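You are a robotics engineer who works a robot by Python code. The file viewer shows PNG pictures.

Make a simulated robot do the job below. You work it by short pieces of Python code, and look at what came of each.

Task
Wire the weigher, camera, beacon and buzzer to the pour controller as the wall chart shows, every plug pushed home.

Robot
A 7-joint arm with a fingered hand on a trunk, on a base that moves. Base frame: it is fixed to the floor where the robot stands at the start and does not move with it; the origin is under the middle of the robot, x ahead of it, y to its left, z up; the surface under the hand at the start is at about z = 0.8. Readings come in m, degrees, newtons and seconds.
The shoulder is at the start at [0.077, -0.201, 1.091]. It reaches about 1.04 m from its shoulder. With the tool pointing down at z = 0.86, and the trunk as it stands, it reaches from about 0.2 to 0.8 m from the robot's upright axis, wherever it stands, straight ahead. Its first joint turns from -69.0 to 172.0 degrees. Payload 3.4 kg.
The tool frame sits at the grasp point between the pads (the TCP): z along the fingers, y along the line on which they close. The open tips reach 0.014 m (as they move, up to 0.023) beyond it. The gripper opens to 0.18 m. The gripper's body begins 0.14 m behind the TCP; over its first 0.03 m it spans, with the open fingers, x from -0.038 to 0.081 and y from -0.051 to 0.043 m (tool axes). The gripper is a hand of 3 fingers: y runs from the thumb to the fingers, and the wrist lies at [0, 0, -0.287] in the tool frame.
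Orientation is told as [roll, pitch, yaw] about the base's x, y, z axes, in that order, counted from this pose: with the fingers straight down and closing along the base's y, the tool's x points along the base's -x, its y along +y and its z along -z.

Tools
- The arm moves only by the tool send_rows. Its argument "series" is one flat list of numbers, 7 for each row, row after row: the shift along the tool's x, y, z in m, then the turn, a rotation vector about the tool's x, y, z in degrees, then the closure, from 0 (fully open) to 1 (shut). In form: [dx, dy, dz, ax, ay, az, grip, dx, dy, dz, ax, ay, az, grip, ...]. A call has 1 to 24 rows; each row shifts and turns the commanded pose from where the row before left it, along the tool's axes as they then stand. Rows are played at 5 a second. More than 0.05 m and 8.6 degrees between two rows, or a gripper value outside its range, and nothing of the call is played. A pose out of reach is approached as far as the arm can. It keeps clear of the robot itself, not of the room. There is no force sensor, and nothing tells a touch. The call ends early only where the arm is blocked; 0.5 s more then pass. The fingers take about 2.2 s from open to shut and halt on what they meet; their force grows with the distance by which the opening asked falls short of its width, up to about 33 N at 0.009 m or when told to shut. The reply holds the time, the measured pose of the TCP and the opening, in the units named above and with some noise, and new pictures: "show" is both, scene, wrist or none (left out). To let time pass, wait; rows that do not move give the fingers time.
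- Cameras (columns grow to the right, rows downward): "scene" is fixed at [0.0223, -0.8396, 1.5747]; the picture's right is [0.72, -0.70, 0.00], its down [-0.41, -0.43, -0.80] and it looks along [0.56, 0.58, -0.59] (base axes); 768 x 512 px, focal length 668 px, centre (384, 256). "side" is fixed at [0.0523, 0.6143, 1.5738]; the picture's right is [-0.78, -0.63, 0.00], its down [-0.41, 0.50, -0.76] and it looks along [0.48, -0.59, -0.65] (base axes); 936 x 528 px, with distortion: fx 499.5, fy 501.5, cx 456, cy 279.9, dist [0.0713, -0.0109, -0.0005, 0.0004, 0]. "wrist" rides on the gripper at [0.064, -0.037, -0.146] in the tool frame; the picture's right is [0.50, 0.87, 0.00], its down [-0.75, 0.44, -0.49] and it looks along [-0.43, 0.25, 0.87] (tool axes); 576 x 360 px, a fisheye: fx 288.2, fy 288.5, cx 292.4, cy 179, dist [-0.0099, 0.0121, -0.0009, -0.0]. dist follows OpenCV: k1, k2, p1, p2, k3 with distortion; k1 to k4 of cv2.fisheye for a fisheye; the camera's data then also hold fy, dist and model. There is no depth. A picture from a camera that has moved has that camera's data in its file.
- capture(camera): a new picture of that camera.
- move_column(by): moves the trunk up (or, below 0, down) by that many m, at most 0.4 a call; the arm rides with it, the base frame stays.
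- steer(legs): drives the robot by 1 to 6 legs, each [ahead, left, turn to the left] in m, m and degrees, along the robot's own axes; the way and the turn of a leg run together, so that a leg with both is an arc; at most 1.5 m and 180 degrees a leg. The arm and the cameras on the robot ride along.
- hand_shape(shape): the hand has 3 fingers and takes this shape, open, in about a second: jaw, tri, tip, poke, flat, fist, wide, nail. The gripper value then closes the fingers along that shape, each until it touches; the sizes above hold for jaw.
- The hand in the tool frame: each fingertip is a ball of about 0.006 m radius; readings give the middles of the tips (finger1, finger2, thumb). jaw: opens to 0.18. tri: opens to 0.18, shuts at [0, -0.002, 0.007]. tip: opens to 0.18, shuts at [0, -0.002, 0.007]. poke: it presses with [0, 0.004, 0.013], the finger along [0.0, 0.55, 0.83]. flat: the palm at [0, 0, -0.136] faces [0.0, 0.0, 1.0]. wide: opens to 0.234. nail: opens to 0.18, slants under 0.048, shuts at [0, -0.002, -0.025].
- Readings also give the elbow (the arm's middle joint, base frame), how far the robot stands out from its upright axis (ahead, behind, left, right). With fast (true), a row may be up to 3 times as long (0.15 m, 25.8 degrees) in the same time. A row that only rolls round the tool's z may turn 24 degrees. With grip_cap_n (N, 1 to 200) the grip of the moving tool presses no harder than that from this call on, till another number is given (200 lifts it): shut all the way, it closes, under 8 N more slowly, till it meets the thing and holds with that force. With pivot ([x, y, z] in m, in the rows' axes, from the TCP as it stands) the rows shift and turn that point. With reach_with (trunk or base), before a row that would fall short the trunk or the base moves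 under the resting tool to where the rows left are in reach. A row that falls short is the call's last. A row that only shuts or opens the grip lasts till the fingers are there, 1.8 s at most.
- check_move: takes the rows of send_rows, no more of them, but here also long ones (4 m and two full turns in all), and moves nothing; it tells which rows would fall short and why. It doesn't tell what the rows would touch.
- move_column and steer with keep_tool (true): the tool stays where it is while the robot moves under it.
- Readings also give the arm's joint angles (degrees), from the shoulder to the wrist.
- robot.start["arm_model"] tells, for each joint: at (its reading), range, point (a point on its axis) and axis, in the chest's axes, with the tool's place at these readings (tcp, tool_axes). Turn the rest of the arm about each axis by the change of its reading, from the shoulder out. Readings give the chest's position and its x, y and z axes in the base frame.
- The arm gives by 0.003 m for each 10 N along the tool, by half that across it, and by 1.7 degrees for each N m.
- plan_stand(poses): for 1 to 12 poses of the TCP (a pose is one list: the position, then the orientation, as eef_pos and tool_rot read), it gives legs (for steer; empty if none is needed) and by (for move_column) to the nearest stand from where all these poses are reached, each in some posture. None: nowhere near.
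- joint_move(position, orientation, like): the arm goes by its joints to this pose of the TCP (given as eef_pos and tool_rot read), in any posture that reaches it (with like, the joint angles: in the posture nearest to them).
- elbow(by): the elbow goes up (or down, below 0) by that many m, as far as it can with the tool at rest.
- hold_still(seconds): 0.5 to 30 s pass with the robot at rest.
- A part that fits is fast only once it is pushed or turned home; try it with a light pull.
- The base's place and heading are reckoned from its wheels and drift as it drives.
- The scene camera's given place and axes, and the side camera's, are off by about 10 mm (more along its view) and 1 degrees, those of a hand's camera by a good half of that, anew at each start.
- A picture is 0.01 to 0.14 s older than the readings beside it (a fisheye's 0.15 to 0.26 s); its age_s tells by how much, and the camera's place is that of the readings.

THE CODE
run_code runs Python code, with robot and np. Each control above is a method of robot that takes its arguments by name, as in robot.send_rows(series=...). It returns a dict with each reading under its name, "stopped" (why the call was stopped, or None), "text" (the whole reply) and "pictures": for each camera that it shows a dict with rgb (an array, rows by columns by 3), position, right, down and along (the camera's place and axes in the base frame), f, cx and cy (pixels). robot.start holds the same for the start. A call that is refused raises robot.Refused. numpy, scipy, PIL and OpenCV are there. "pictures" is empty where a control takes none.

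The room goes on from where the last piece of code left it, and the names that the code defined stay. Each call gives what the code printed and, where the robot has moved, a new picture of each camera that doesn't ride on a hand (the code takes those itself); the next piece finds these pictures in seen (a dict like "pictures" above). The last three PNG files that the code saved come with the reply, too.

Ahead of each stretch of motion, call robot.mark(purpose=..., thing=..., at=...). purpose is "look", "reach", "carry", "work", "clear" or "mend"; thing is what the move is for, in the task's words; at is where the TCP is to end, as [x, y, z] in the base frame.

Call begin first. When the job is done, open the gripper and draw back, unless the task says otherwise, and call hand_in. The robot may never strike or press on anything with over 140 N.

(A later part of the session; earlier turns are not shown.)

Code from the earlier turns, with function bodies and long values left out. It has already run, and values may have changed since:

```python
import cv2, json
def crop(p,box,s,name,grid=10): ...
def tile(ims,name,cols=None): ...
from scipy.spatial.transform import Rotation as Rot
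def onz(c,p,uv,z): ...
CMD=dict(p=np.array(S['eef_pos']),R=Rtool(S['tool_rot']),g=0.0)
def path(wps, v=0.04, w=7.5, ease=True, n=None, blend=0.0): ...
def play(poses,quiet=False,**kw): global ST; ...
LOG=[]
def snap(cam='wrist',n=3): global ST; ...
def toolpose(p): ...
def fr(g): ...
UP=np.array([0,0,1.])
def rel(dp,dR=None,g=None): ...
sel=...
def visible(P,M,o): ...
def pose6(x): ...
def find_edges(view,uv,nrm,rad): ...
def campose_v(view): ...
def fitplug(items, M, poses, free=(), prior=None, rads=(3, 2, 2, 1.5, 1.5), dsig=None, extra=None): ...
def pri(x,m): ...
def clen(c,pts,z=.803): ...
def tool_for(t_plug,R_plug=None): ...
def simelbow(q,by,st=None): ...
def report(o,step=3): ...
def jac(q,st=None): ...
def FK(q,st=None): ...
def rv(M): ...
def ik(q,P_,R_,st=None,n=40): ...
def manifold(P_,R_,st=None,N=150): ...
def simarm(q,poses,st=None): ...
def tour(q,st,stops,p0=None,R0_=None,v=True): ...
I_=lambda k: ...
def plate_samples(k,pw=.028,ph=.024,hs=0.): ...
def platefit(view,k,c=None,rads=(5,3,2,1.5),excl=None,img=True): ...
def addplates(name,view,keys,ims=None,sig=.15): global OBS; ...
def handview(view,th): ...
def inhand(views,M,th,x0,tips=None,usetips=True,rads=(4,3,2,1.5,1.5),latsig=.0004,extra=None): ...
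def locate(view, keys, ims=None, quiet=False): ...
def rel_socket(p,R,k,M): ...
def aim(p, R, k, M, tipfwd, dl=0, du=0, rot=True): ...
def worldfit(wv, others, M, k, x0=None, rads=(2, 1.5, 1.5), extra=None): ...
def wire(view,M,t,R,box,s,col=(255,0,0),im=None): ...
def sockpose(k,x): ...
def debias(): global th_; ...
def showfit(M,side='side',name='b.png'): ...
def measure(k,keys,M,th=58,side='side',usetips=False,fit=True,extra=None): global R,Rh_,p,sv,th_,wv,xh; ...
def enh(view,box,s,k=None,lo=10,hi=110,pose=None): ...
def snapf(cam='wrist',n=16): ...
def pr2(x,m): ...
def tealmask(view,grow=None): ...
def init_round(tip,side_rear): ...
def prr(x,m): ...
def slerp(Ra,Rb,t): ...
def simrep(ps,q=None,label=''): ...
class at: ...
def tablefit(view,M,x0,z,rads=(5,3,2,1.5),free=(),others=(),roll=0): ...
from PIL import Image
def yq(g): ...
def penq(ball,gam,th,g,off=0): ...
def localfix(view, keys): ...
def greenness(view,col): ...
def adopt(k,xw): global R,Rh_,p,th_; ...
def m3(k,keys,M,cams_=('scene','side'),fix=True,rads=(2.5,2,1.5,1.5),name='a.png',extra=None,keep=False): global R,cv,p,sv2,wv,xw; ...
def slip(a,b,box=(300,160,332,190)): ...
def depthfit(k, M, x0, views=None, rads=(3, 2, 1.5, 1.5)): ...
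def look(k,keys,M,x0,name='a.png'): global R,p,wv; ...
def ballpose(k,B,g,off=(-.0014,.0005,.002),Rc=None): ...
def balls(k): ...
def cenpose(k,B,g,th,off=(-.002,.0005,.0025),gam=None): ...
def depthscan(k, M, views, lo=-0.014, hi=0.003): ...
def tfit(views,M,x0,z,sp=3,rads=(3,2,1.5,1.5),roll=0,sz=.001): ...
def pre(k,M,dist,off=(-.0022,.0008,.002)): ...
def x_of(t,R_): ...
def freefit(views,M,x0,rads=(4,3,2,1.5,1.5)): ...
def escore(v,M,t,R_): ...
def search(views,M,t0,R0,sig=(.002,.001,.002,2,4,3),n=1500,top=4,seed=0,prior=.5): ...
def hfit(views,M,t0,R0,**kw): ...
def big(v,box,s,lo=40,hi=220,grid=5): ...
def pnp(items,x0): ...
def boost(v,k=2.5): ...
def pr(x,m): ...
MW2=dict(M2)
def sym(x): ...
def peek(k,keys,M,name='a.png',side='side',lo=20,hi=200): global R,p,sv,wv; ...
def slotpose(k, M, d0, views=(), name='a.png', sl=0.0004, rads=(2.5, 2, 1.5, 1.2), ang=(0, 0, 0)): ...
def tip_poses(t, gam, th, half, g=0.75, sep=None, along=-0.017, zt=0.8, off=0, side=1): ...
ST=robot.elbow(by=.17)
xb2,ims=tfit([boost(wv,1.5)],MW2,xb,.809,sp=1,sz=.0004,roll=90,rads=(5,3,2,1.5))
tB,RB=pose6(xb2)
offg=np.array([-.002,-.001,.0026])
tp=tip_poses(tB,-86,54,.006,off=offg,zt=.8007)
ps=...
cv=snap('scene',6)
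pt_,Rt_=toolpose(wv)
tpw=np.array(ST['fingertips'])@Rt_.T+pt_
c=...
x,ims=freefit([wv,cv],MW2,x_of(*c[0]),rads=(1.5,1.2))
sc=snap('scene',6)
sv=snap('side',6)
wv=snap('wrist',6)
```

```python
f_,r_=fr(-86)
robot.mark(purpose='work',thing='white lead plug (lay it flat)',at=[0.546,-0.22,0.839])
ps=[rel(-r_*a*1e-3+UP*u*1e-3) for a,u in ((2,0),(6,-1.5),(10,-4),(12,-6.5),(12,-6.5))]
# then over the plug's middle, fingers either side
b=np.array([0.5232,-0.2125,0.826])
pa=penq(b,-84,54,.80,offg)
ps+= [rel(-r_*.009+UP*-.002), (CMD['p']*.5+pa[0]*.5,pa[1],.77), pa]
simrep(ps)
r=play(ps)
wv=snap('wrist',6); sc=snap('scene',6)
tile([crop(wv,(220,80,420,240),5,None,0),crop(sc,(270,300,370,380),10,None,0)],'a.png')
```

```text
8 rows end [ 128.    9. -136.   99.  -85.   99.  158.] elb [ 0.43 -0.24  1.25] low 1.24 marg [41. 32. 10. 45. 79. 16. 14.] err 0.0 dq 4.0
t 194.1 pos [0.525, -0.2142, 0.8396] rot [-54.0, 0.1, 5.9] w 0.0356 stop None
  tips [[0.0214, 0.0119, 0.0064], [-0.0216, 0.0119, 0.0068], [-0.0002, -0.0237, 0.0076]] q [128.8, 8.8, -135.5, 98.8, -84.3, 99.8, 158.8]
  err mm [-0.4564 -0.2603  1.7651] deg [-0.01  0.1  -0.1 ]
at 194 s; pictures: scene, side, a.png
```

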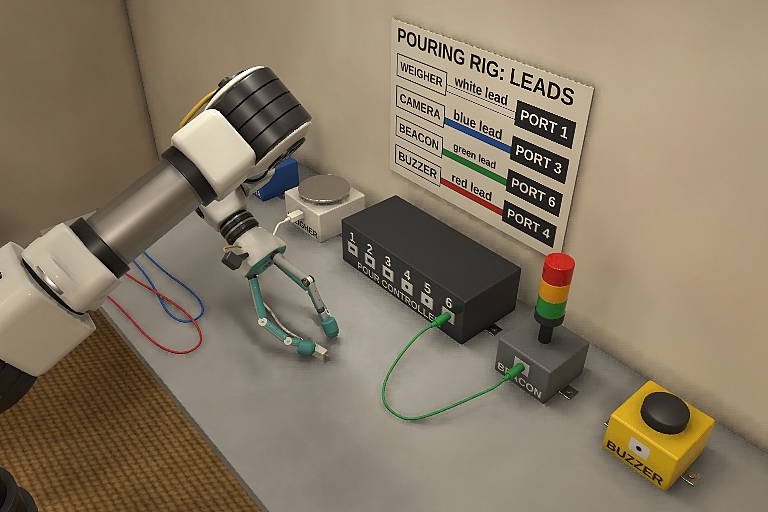

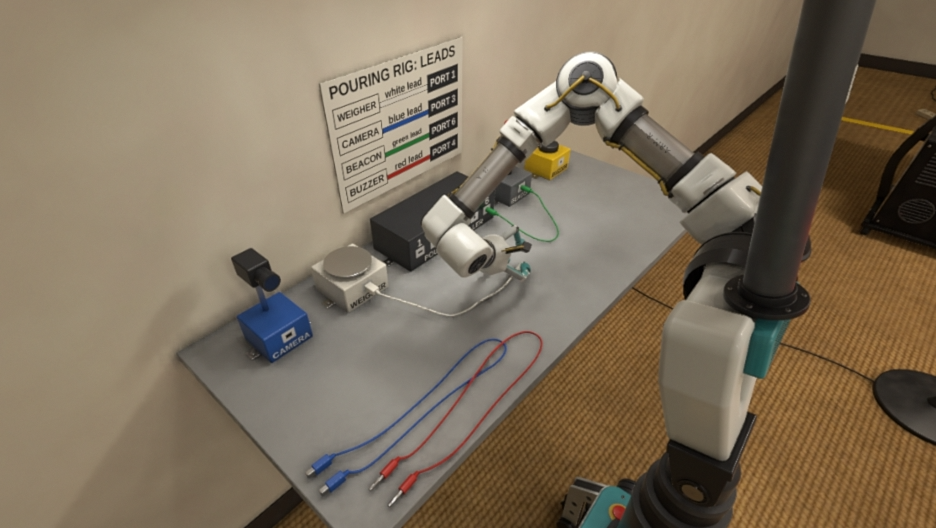

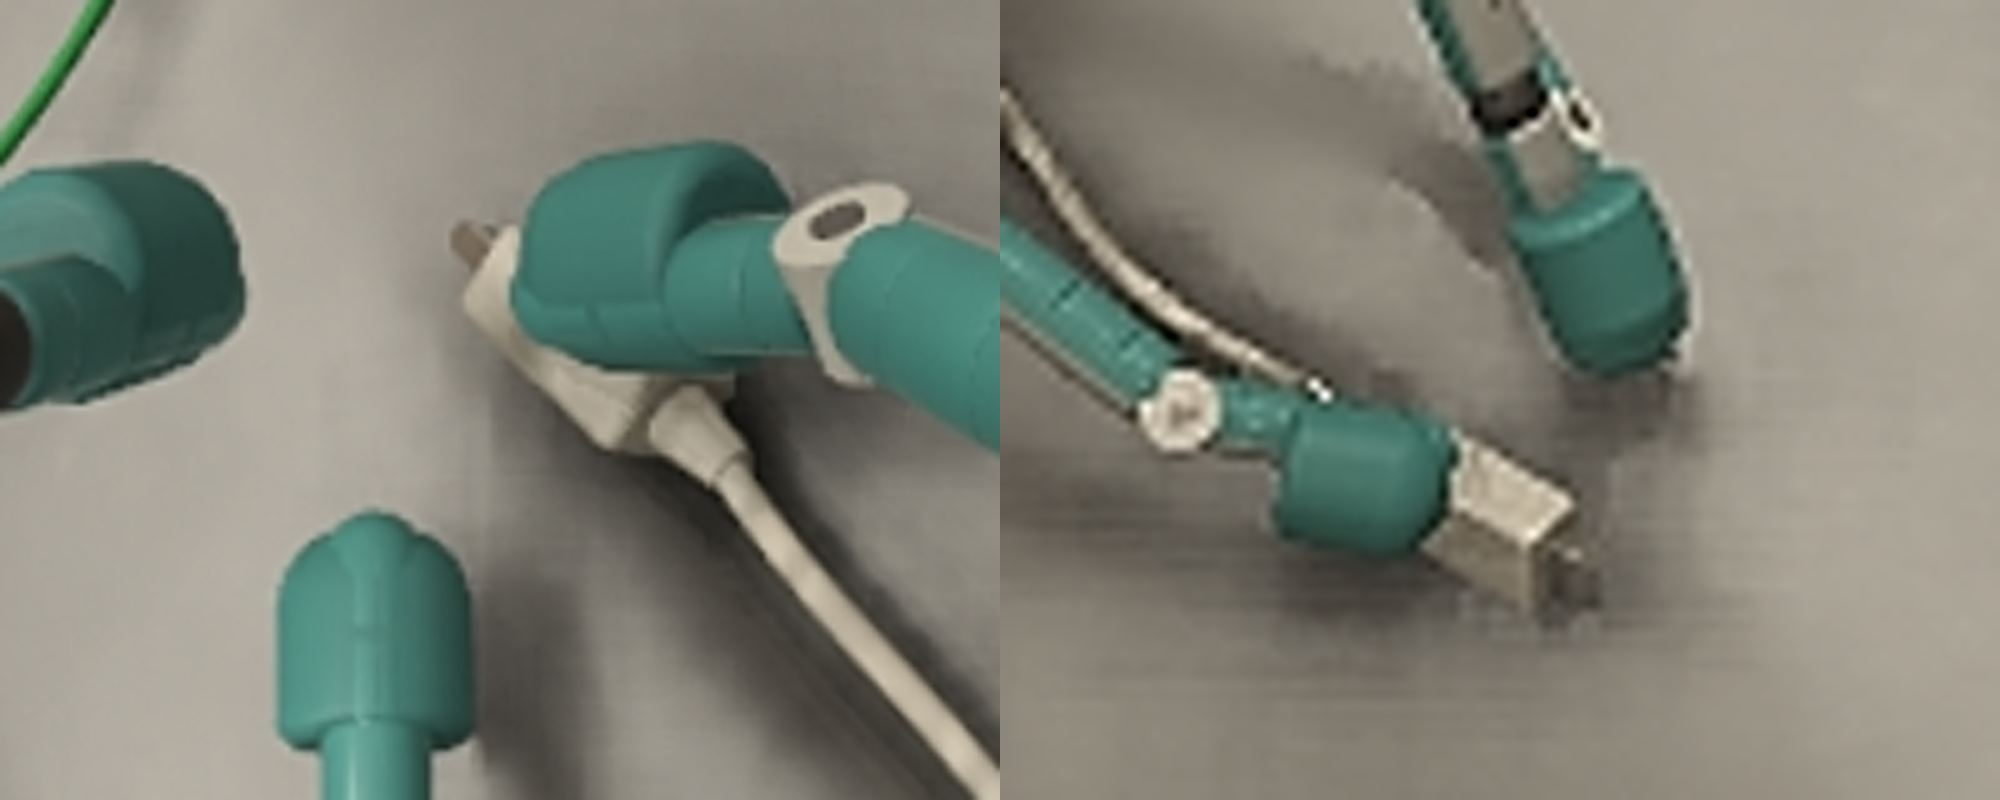

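```python
p,R=locate(wv,['p4','p5'],quiet=True); print(p-CMD['p'])
tips=np.array(ST['fingertips'])@R.T+p; print(tips)
localfix(sc,['p1','p2','p4'])
t0,R0_=pose6([0.511,-0.2362,0.809,-84,0,80])
x,ims=hfit([boost(wv),boost(sc,1.5)],MW2,t0,R0_,sig=(.002,.003,.001,4,2,15))
tile(ims,'a.png'); xB=x
```

```text
[-0.0019 -0.0024  0.0028]
[[ 0.5021 -0.2167  0.8272]
 [ 0.5449 -0.2127  0.8269]
 [ 0.5258 -0.2363  0.8553]]
   scene p1 [0.13 0.16] 92
   scene p2 [0.12 0.06] 92
   scene p4 [0.1  0.01] 92
  scores [4168, 4048, 4042, 4021, 3988, 3945, 3910, 3859]
  plug [  0.5134  -0.2336   0.8089 -80.4257   0.4701  91.9652] sd [0.17 0.21 0.28] [0.4 0.9 1. ]
at 194 s; pictures: a.png
```

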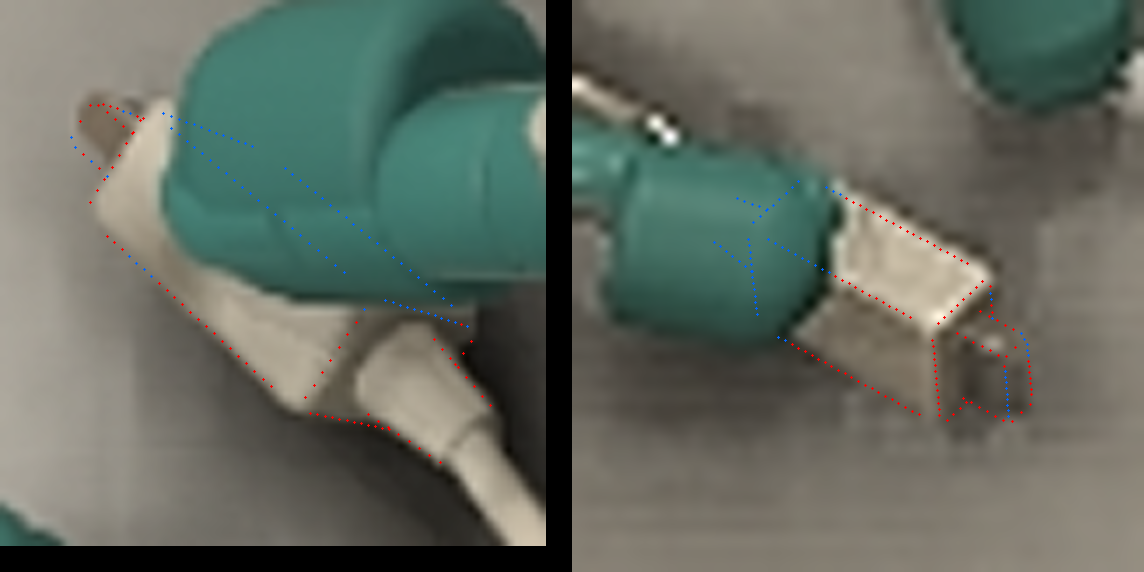

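```python
off=p-CMD['p']; t=xB[:3]
tp=tip_poses(t,-82,54,.00573,g=.8,off=off,side=-1,along=-.019)
f_,r_=fr(-82)
cB=t+r_*.0146
pa=penq(np.r_[(cB-.025*f_)[:2],.824],-82,54,.80,off)
robot.mark(purpose='mend',thing='white lead plug (roll it flat the other way)',at=pa[0].round(3).tolist())
ps=path([tp[0]],v=.012,n=4)+path([tp[0]],n=1)[:0]+[tp[1],((tp[1][0]+tp[2][0])/2,tp[1][1],.8),tp[2],tp[3]]+[(tp[3][0]*.5+pa[0]*.5+UP*.002,pa[1],.8),pa]
simrep(ps)
r=play(ps)
wv=snap('wrist',6); sc=snap('scene',6)
tile([crop(wv,(220,80,420,240),5,None,0),crop(sc,(260,300,360,380),10,None,0)],'a.png')
```

```text
10 rows end [ 129.    9. -135.  104.  -85.   99.  163.] elb [ 0.43 -0.24  1.25] low 1.24 marg [41. 32. 11. 37. 78. 16.  8.] err 0.0 dq 1.0
t 196.6 pos [0.4961, -0.2072, 0.8393] rot [-54.1, 0.4, 7.9] w 0.0357 stop None
  tips [[0.0214, 0.0119, 0.0064], [-0.0216, 0.0119, 0.0068], [-0.0002, -0.0237, 0.0076]] q [129.1, 8.1, -134.9, 104.2, -83.8, 99.2, 162.8]
  err mm [-1.6105  3.6645  3.6303] deg [-0.15  0.38 -0.1 ]
at 197 s; pictures: scene, side, a.png
```

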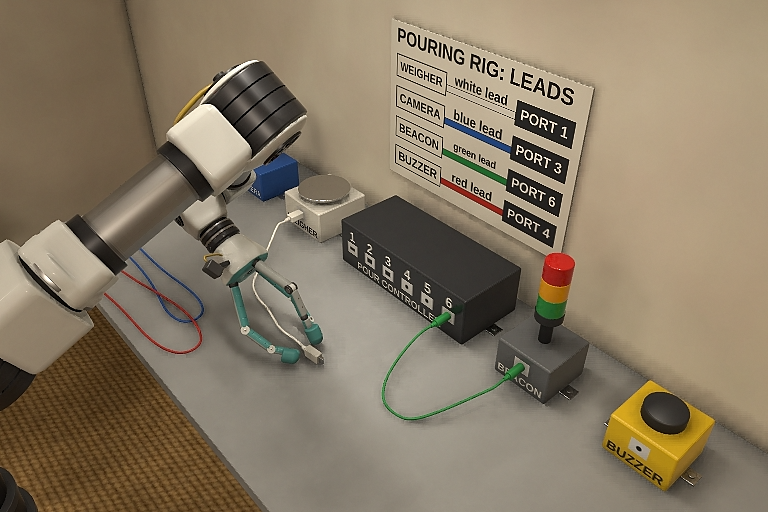

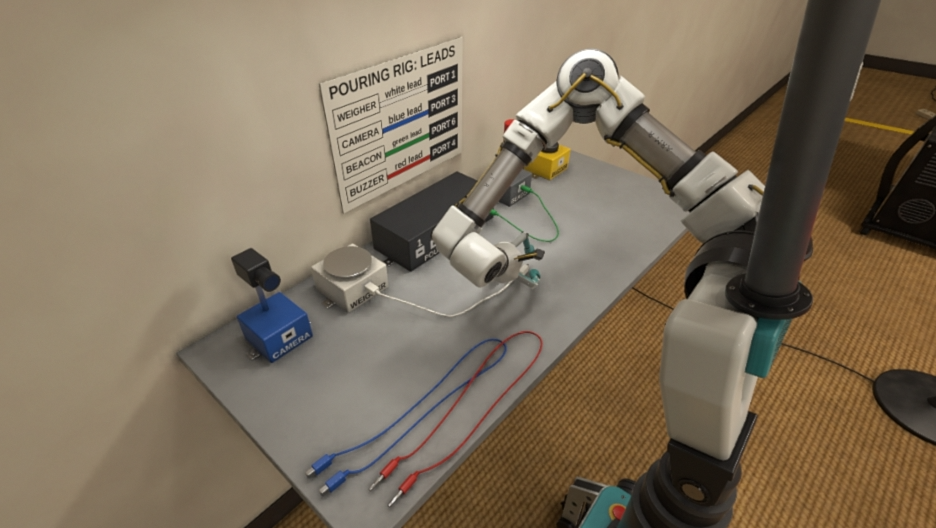

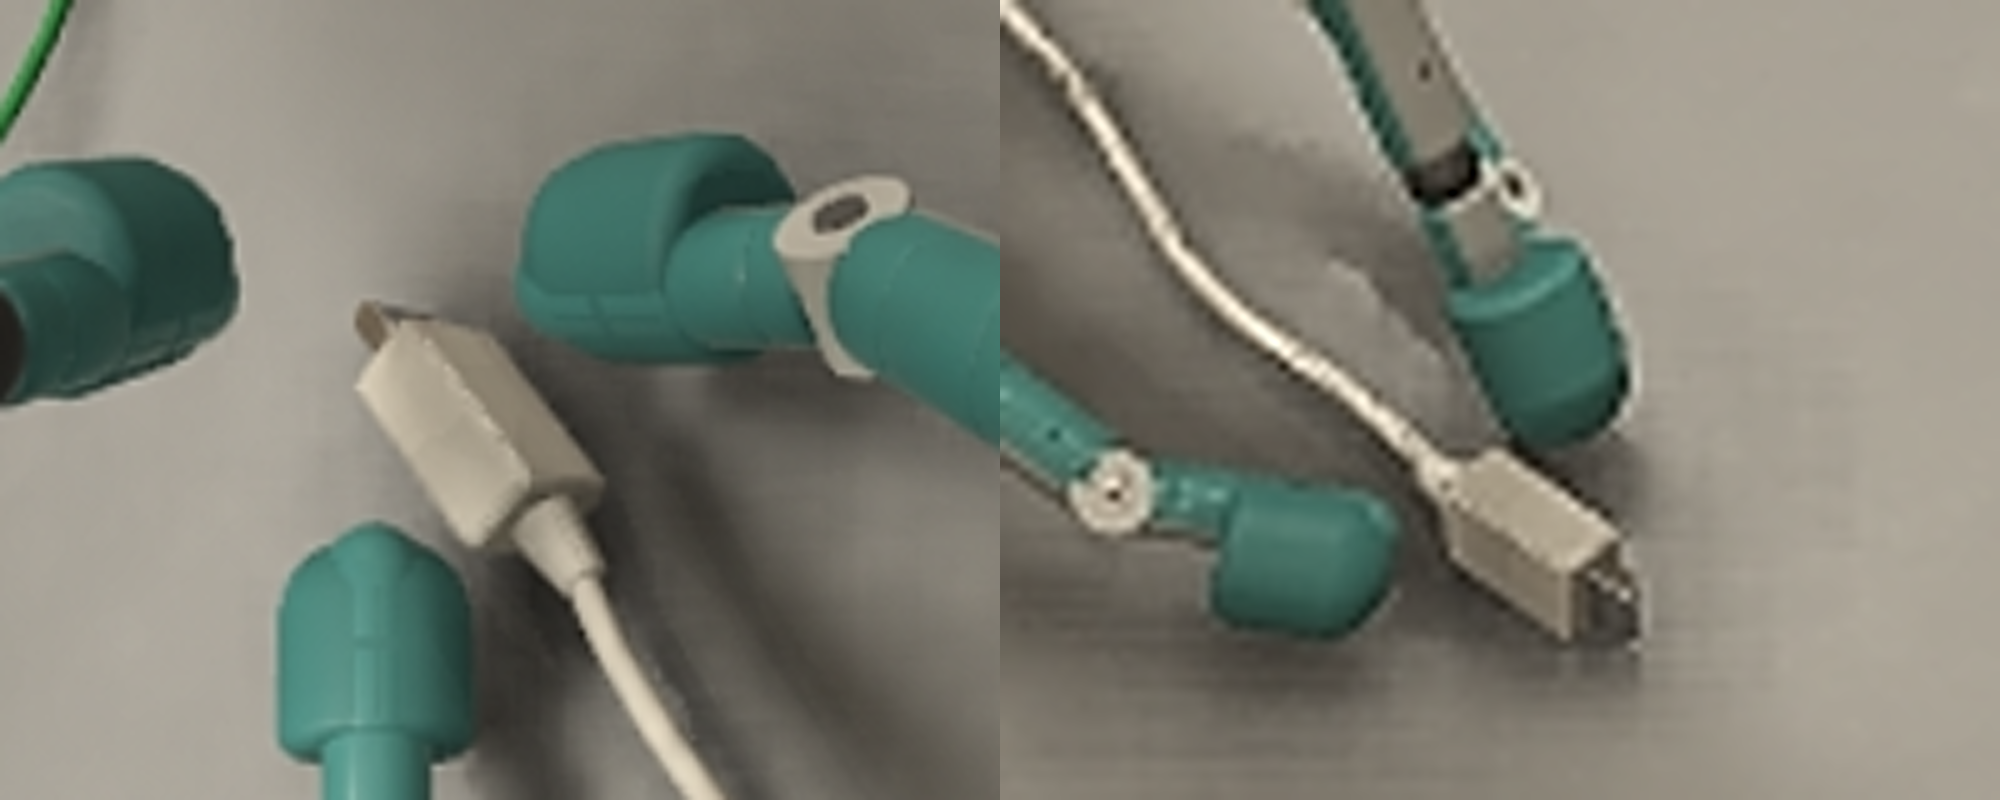

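```python
p,R=locate(wv,['p4','p5'],quiet=True); print(p-CMD['p'])
tips=np.array(ST['fingertips'])@R.T+p; print(tips)
localfix(sc,['p1','p2','p4'])
X=onz('scene',sc,(260+160/10*1+ (1600-1160)/10,300+590/10),.809); print(X)
t0,R0_=pose6([X[0],X[1],0.809,-90,0,90])
x,ims=hfit([boost(wv),boost(sc,1.5)],MW2,t0,R0_,sig=(.004,.004,.001,6,2,15))
tile(ims,'a.png'); xB2=x
```

```text
[-0.0037 -0.0001  0.0033]
[[ 0.4725 -0.2121  0.8257]
 [ 0.5151 -0.2067  0.8253]
 [ 0.4969 -0.2309  0.8537]]
   scene p1 [0.12 0.15] 92
   scene p2 [0.11 0.06] 92
   scene p4 [0.1  0.01] 92
[ 0.5027 -0.2342  0.809 ]
  scores [6858, 6857, 6835, 6813, 6777, 6434, 6347, 6309]
  plug [  0.503   -0.2313   0.8081 -86.9839  -1.2903  93.22  ] sd [0.13 0.15 0.24] [0.4 0.6 0.5]
at 197 s; pictures: a.png
```

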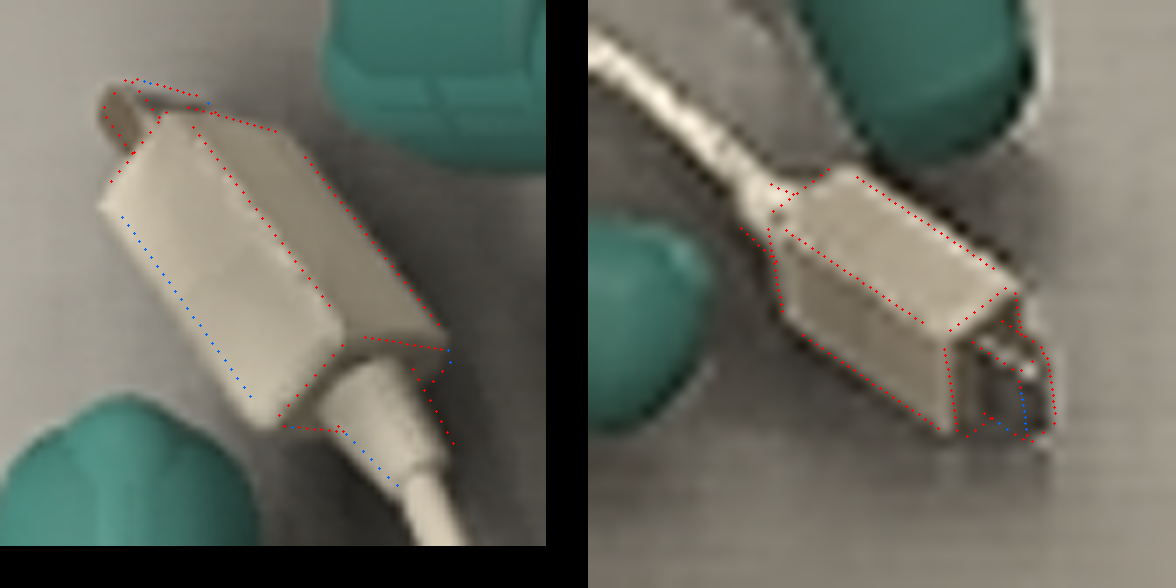

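```python
ids=[v['id'] for v in LOG if v['cam']=='scene']; print(len(LOG),[(i,LOG[i]['rd'][0]['clock']) for i in ids])
sel=ids[::max(1,len(ids)//20)][:20]
ims=[]
for i in sel:
    im=crop(LOG[i],(220,300,420,460),2,None,0); cv2.putText(im,'%d t%.0f'%(i,LOG[i]['rd'][0]['clock']),(5,20),0,.6,(255,255,0),2); ims.append(im)
tile(ims,'a.png',5)
crop(robot.start['pictures']['scene'],(220,330,380,460),9,'b.png',0);
```

```text
Traceback (most recent call last):
  File "code174", line 1, in <module>
    ids=[v['id'] for v in LOG if v['cam']=='scene']; print(len(LOG),[(i,LOG[i]['rd'][0]['clock']) for i in ids])
                                                                        ~~~~~~~~~~~~~~~^^^^^^^^^
KeyError: 'clock'
at 197 s; pictures: none, as the robot has not moved
```

```python
print(LOG[-1]['rd'][0].keys())
ids=[v['id'] for v in LOG if v['cam']=='scene']; print(len(LOG),ids)
sel=ids[::max(1,len(ids)//20)][:20]
ims=[]
for i in sel:
    im=crop(LOG[i],(220,300,420,460),2,None,0); cv2.putText(im,'%d'%(i),(5,20),0,.6,(255,255,0),2); ims.append(im)
tile(ims,'a.png',5)
crop(robot.start['pictures']['scene'],(180,330,380,460),9,'b.png',0);
```

```text
dict_keys(['stopped', 'taken'])
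222 [3, 13, 21, 28, 58, 70, 82, 84, 87, 90, 93, 96, 99, 102, 105, 108, 111, 114, 116, 118, 121, 124, 127, 130, 135, 138, 141, 144, 147, 150, 153, 155, 157, 159, 161, 163, 165, 167, 168, 171, 209, 214, 215, 219, 221]
at 197 s; pictures: a.png, b.png
```

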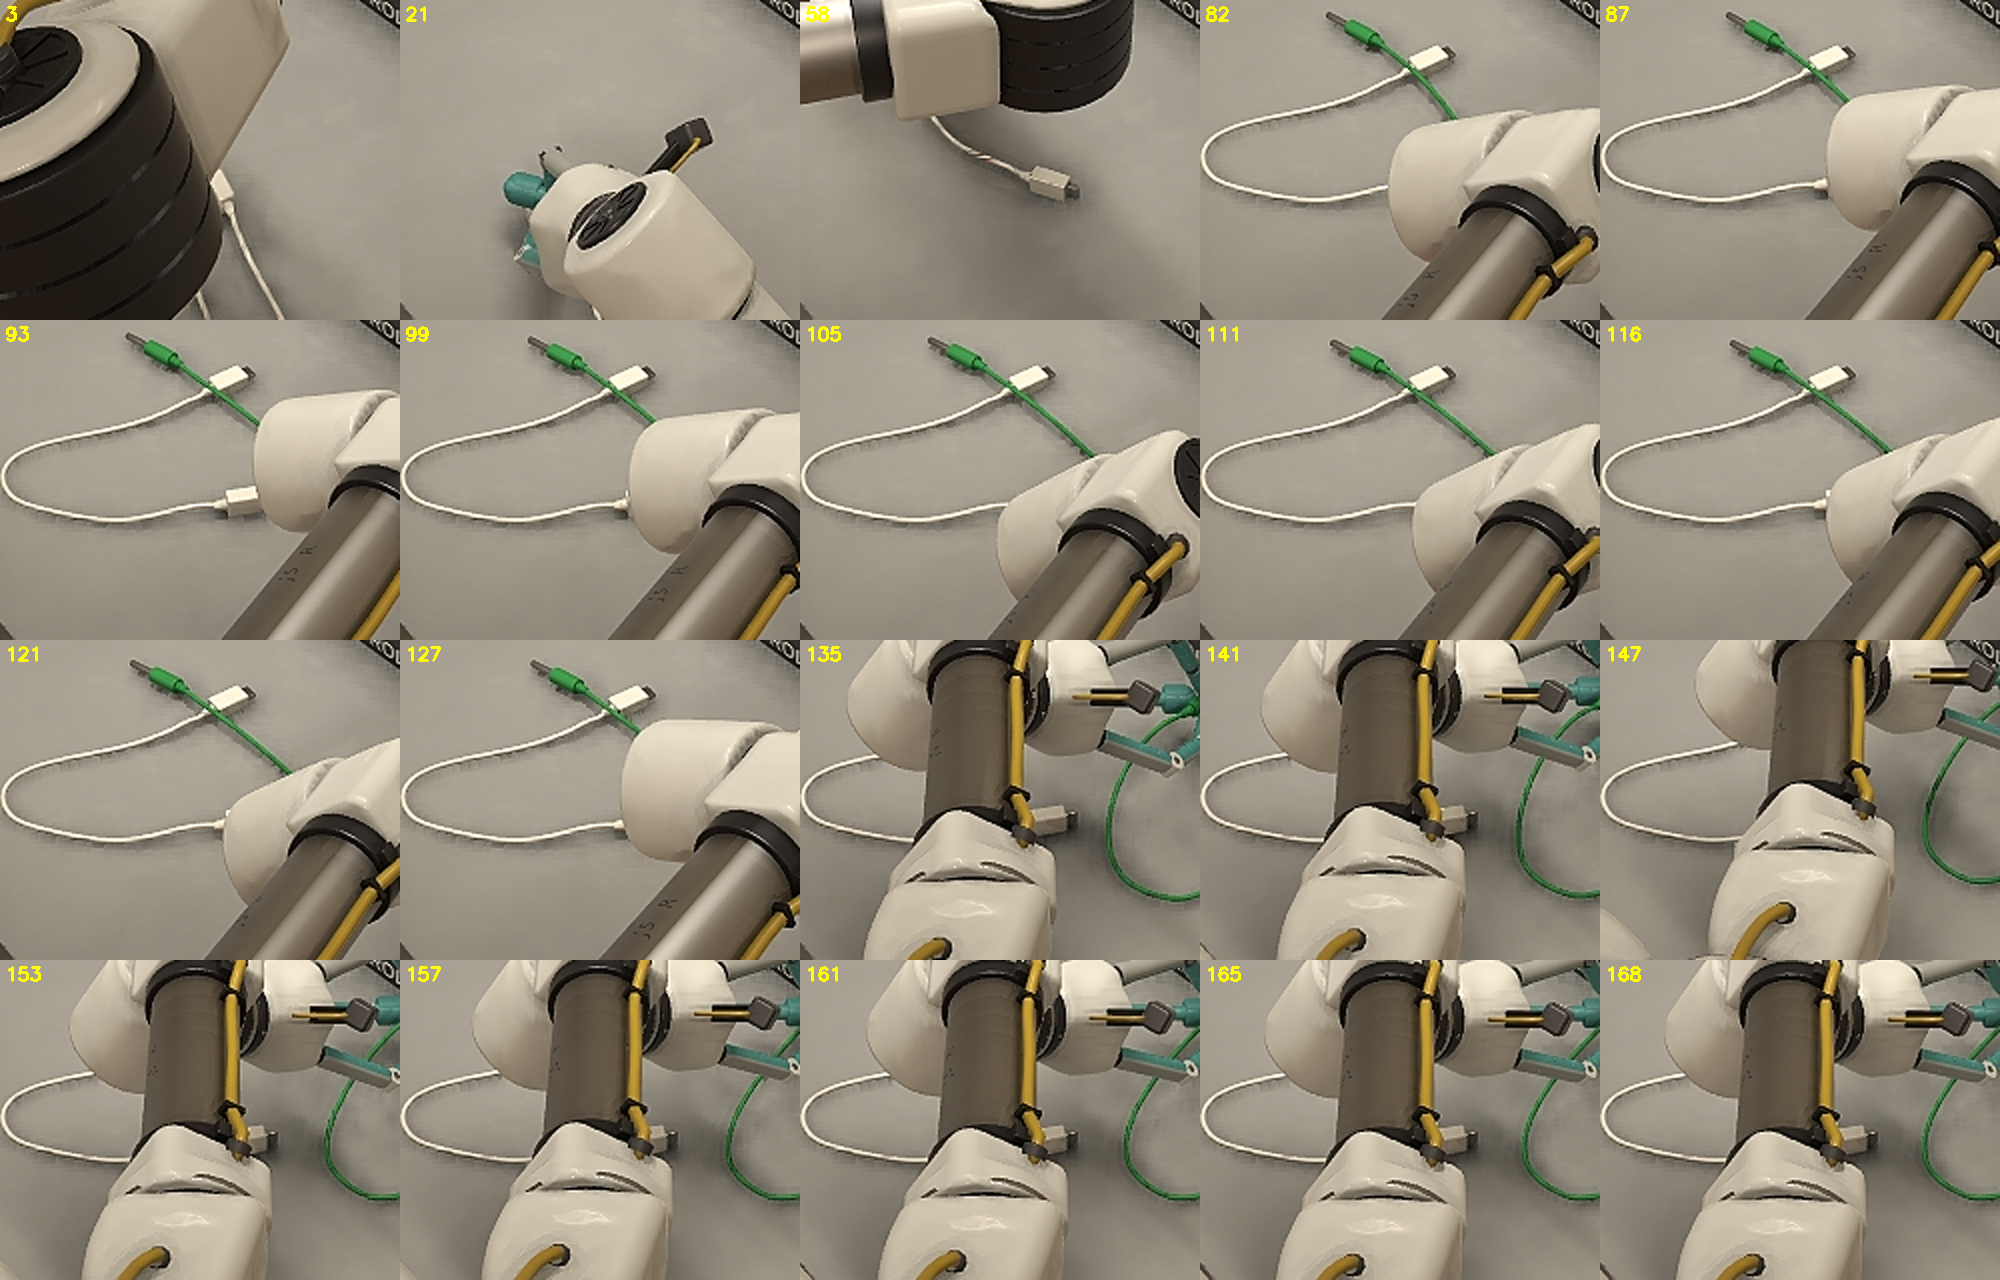

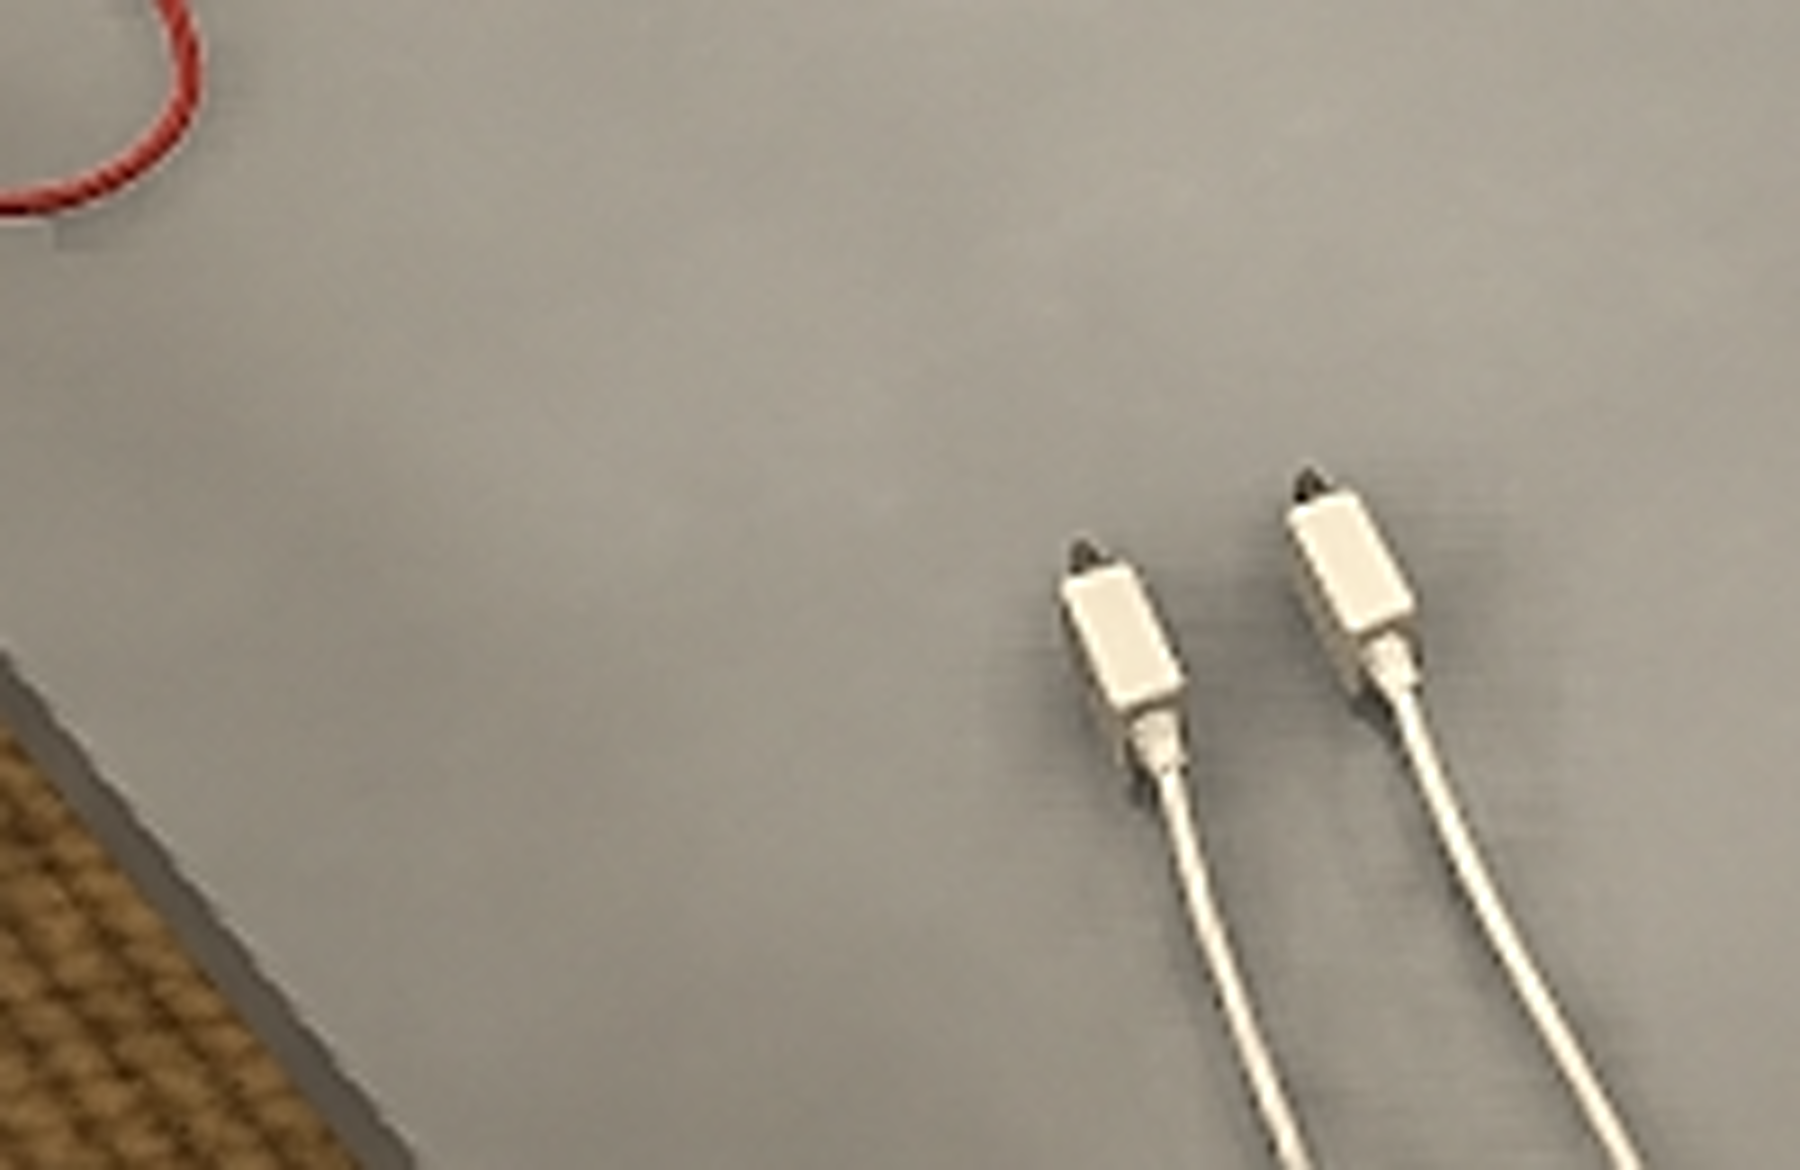

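```python
def hs(g): return .006+.077*(1-g)
def fpose(k,B,gam,th,g,off):
    # finger k (1 right, 2 left) ball at B
    f,r_=fr(gam); return penq(np.array(B)-(1 if k==1 else -1)*hs(g)*r_,gam,th,g,off)
t=xB2[:3].copy(); t[0]+=.0004; fB,rB=fr(-87)
B=np.r_[(t-.021*fB-.0005*rB)[:2],.8258]
off=np.array([-.003,-.0005,.003])
pa=fpose(1,B,-85,54,.85,off)
robot.mark(purpose='mend',thing='white lead plug (roll it flat by its top)',at=pa[0].round(3).tolist())
mid=((CMD['p']+pa[0])/2+UP*.004,pa[1],.83)
ps=path([mid,pa],v=.008,n=6); simrep(ps); r=play(ps)
wv=snap('wrist',6); sc=snap('scene',6)
p,R=locate(wv,['p4','p5'],quiet=True); print('off',p-CMD['p'])
tips=np.array(ST['fingertips'])@R.T+p; print(tips, 'finger1 in plug frame (fwd,right,z)',(tips[0]-t)@fB,(tips[0]-t)@rB,tips[0][2])
tile([crop(wv,(220,80,420,240),5,None,0),crop(sc,(260,300,360,380),10,None,0)],'a.png')
```

```text
6 rows end [ 127.    8. -136.   97.  -84.   99.  159.] elb [ 0.43 -0.23  1.24] low 1.24 marg [41. 31. 11. 41. 79. 16. 10.] err 0.0 dq 2.0
t 198.4 pos [0.5223, -0.2086, 0.8392] rot [-54.1, 0.0, 4.9] w 0.0262 stop None
  tips [[0.0182, 0.01, 0.0076], [-0.0176, 0.0102, 0.0069], [-0.0006, -0.0203, 0.0082]] q [127.9, 8.0, -135.5, 97.8, -83.4, 100.0, 159.4]
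  err mm [-1.097   0.6683  4.0119] deg [-0.1  -0.01 -0.1 ]
off [-0.0031 -0.0018  0.0042]
[[ 0.5021 -0.2129  0.8269]
 [ 0.5377 -0.2092  0.827 ]
 [ 0.5225 -0.2295  0.851 ]] finger1 in plug frame (fwd,right,z) -0.018490427141940706 0.00033353491918789216 0.8268797131499263
at 198 s; pictures: scene, side, a.png
```

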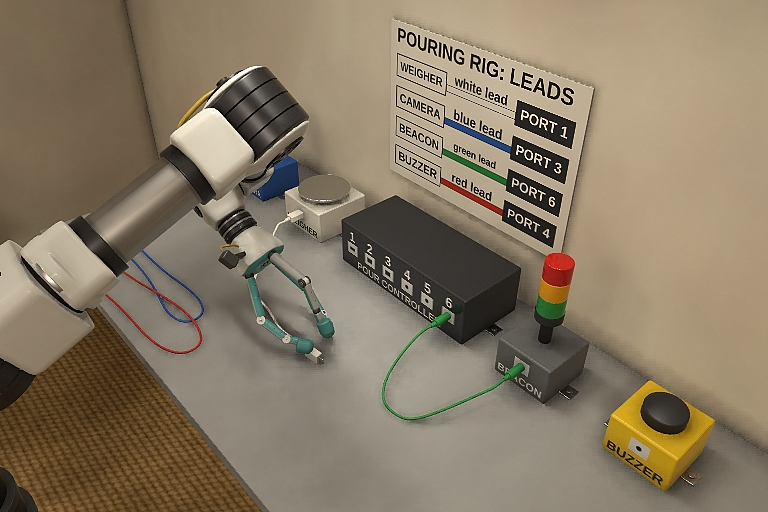

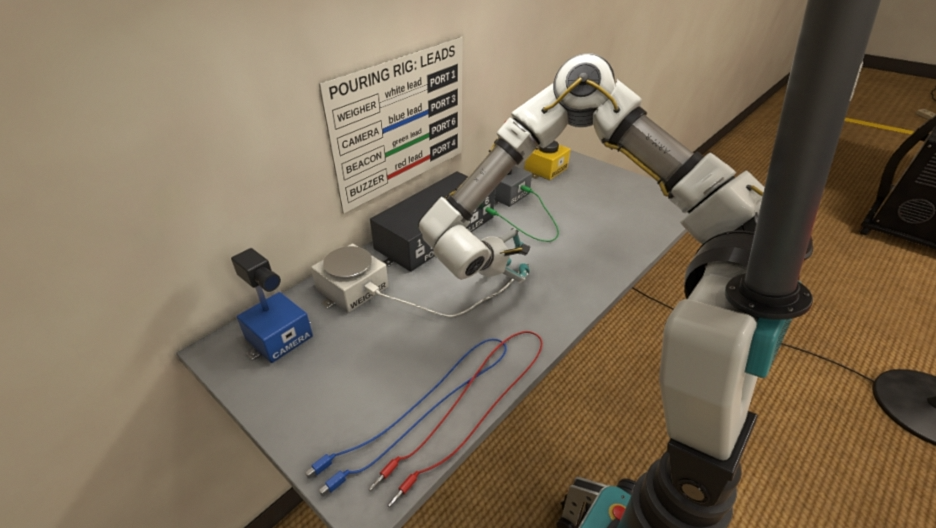

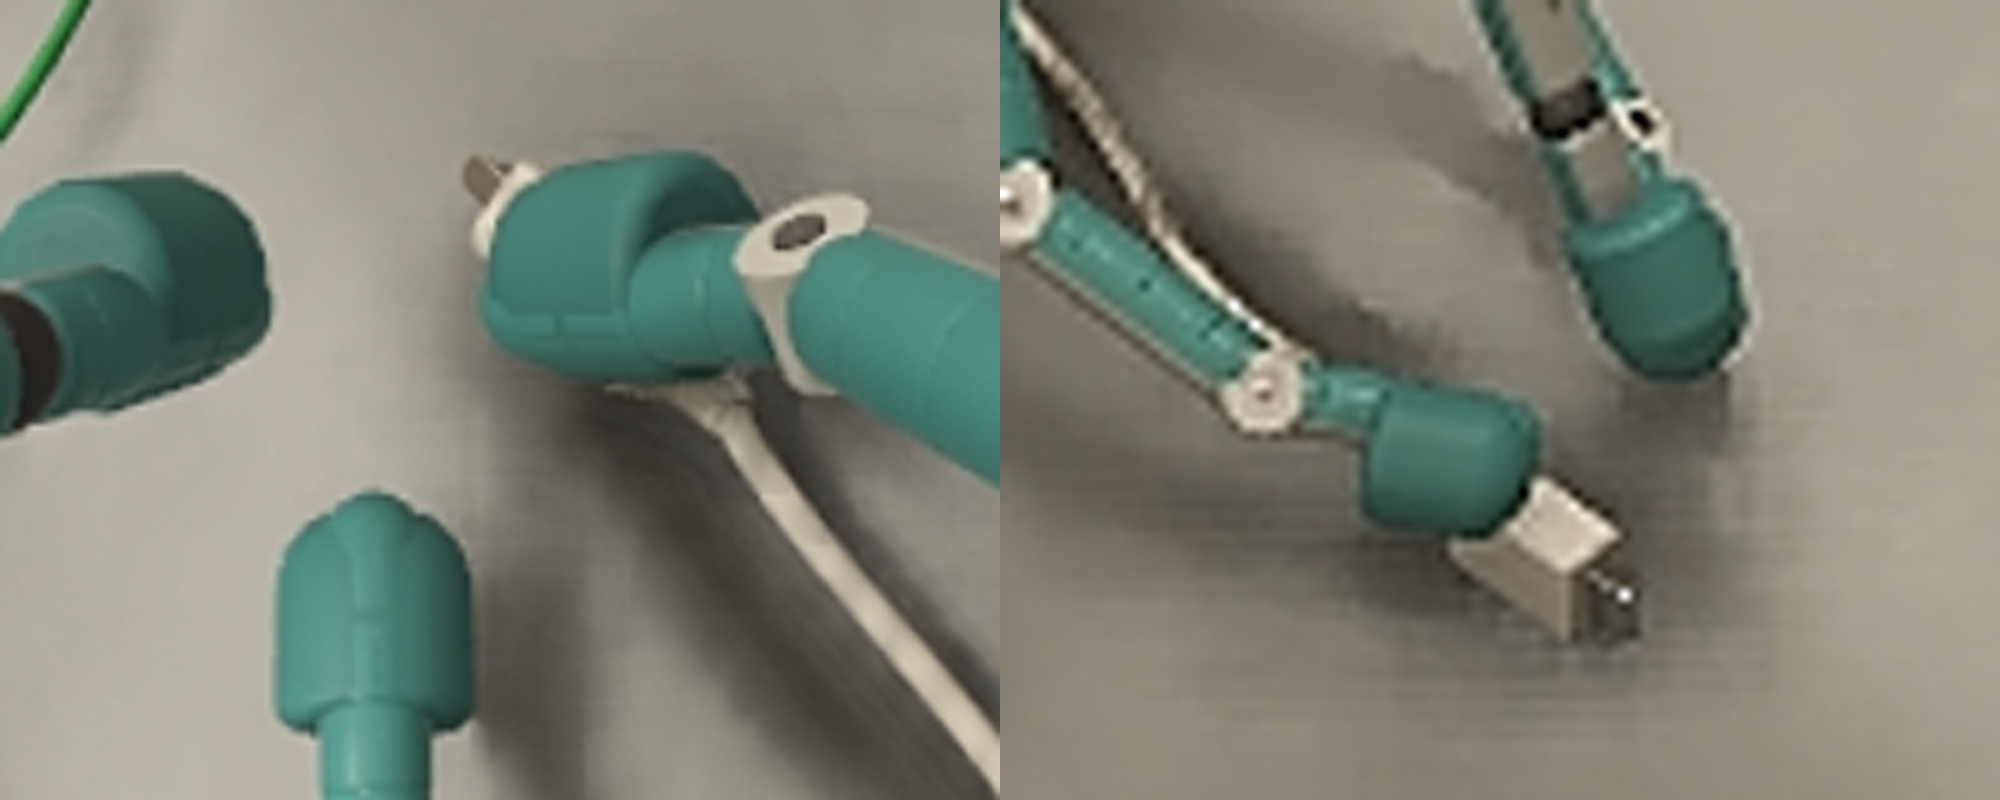

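```python
arc=[(-1.2,-3,0),(-1.2,-4.5,0),(0,-4.5,0),(4.5,-3.6,0),(9.5,-3.3,0),(14.5,-3.7,0),(19.5,-5.2,0),(24,-8,0),(28,-12,1),(31,-15,4),(31.5,-15.5,5)]
ps=[rel(rB*u*1e-3+UP*w*1e-3-fB*b*1e-3) for u,w,b in arc]
robot.mark(purpose='mend',thing='white lead plug (roll it flat by its top)',at=ps[-1][0].round(3).tolist())
simrep(ps); r=play(ps)
wv=snap('wrist',6); sc=snap('scene',6)
p,R=locate(wv,['p4','p5'],quiet=True); print('off',p-CMD['p'])
tips=np.array(ST['fingertips'])@R.T+p; print(tips)
tile([crop(wv,(220,80,420,240),5,None,0),crop(sc,(260,300,360,380),10,None,0)],'a.png')
```

```text
11 rows end [ 126.    8. -136.  102.  -84.   99.  165.] elb [ 0.44 -0.23  1.24] low 1.24 marg [43. 31. 11. 42. 80. 16.  7.] err 0.0 dq 1.0
t 201.0 pos [0.4912, -0.2058, 0.8238] rot [-54.2, 0.1, 4.9] w 0.0269 stop None
  tips [[0.0183, 0.01, 0.0078], [-0.0179, 0.0097, 0.0065], [-0.0006, -0.0203, 0.0082]] q [126.6, 7.5, -135.2, 102.3, -82.9, 99.5, 165.3]
  err mm [-0.4785  0.1237  4.1119] deg [-0.21  0.08 -0.1 ]
off [-0.0025 -0.0026  0.0045]
[[ 0.471  -0.2106  0.8115]
 [ 0.507  -0.2067  0.8125]
 [ 0.4913 -0.227   0.8358]]
at 201 s; pictures: scene, side, a.png
```

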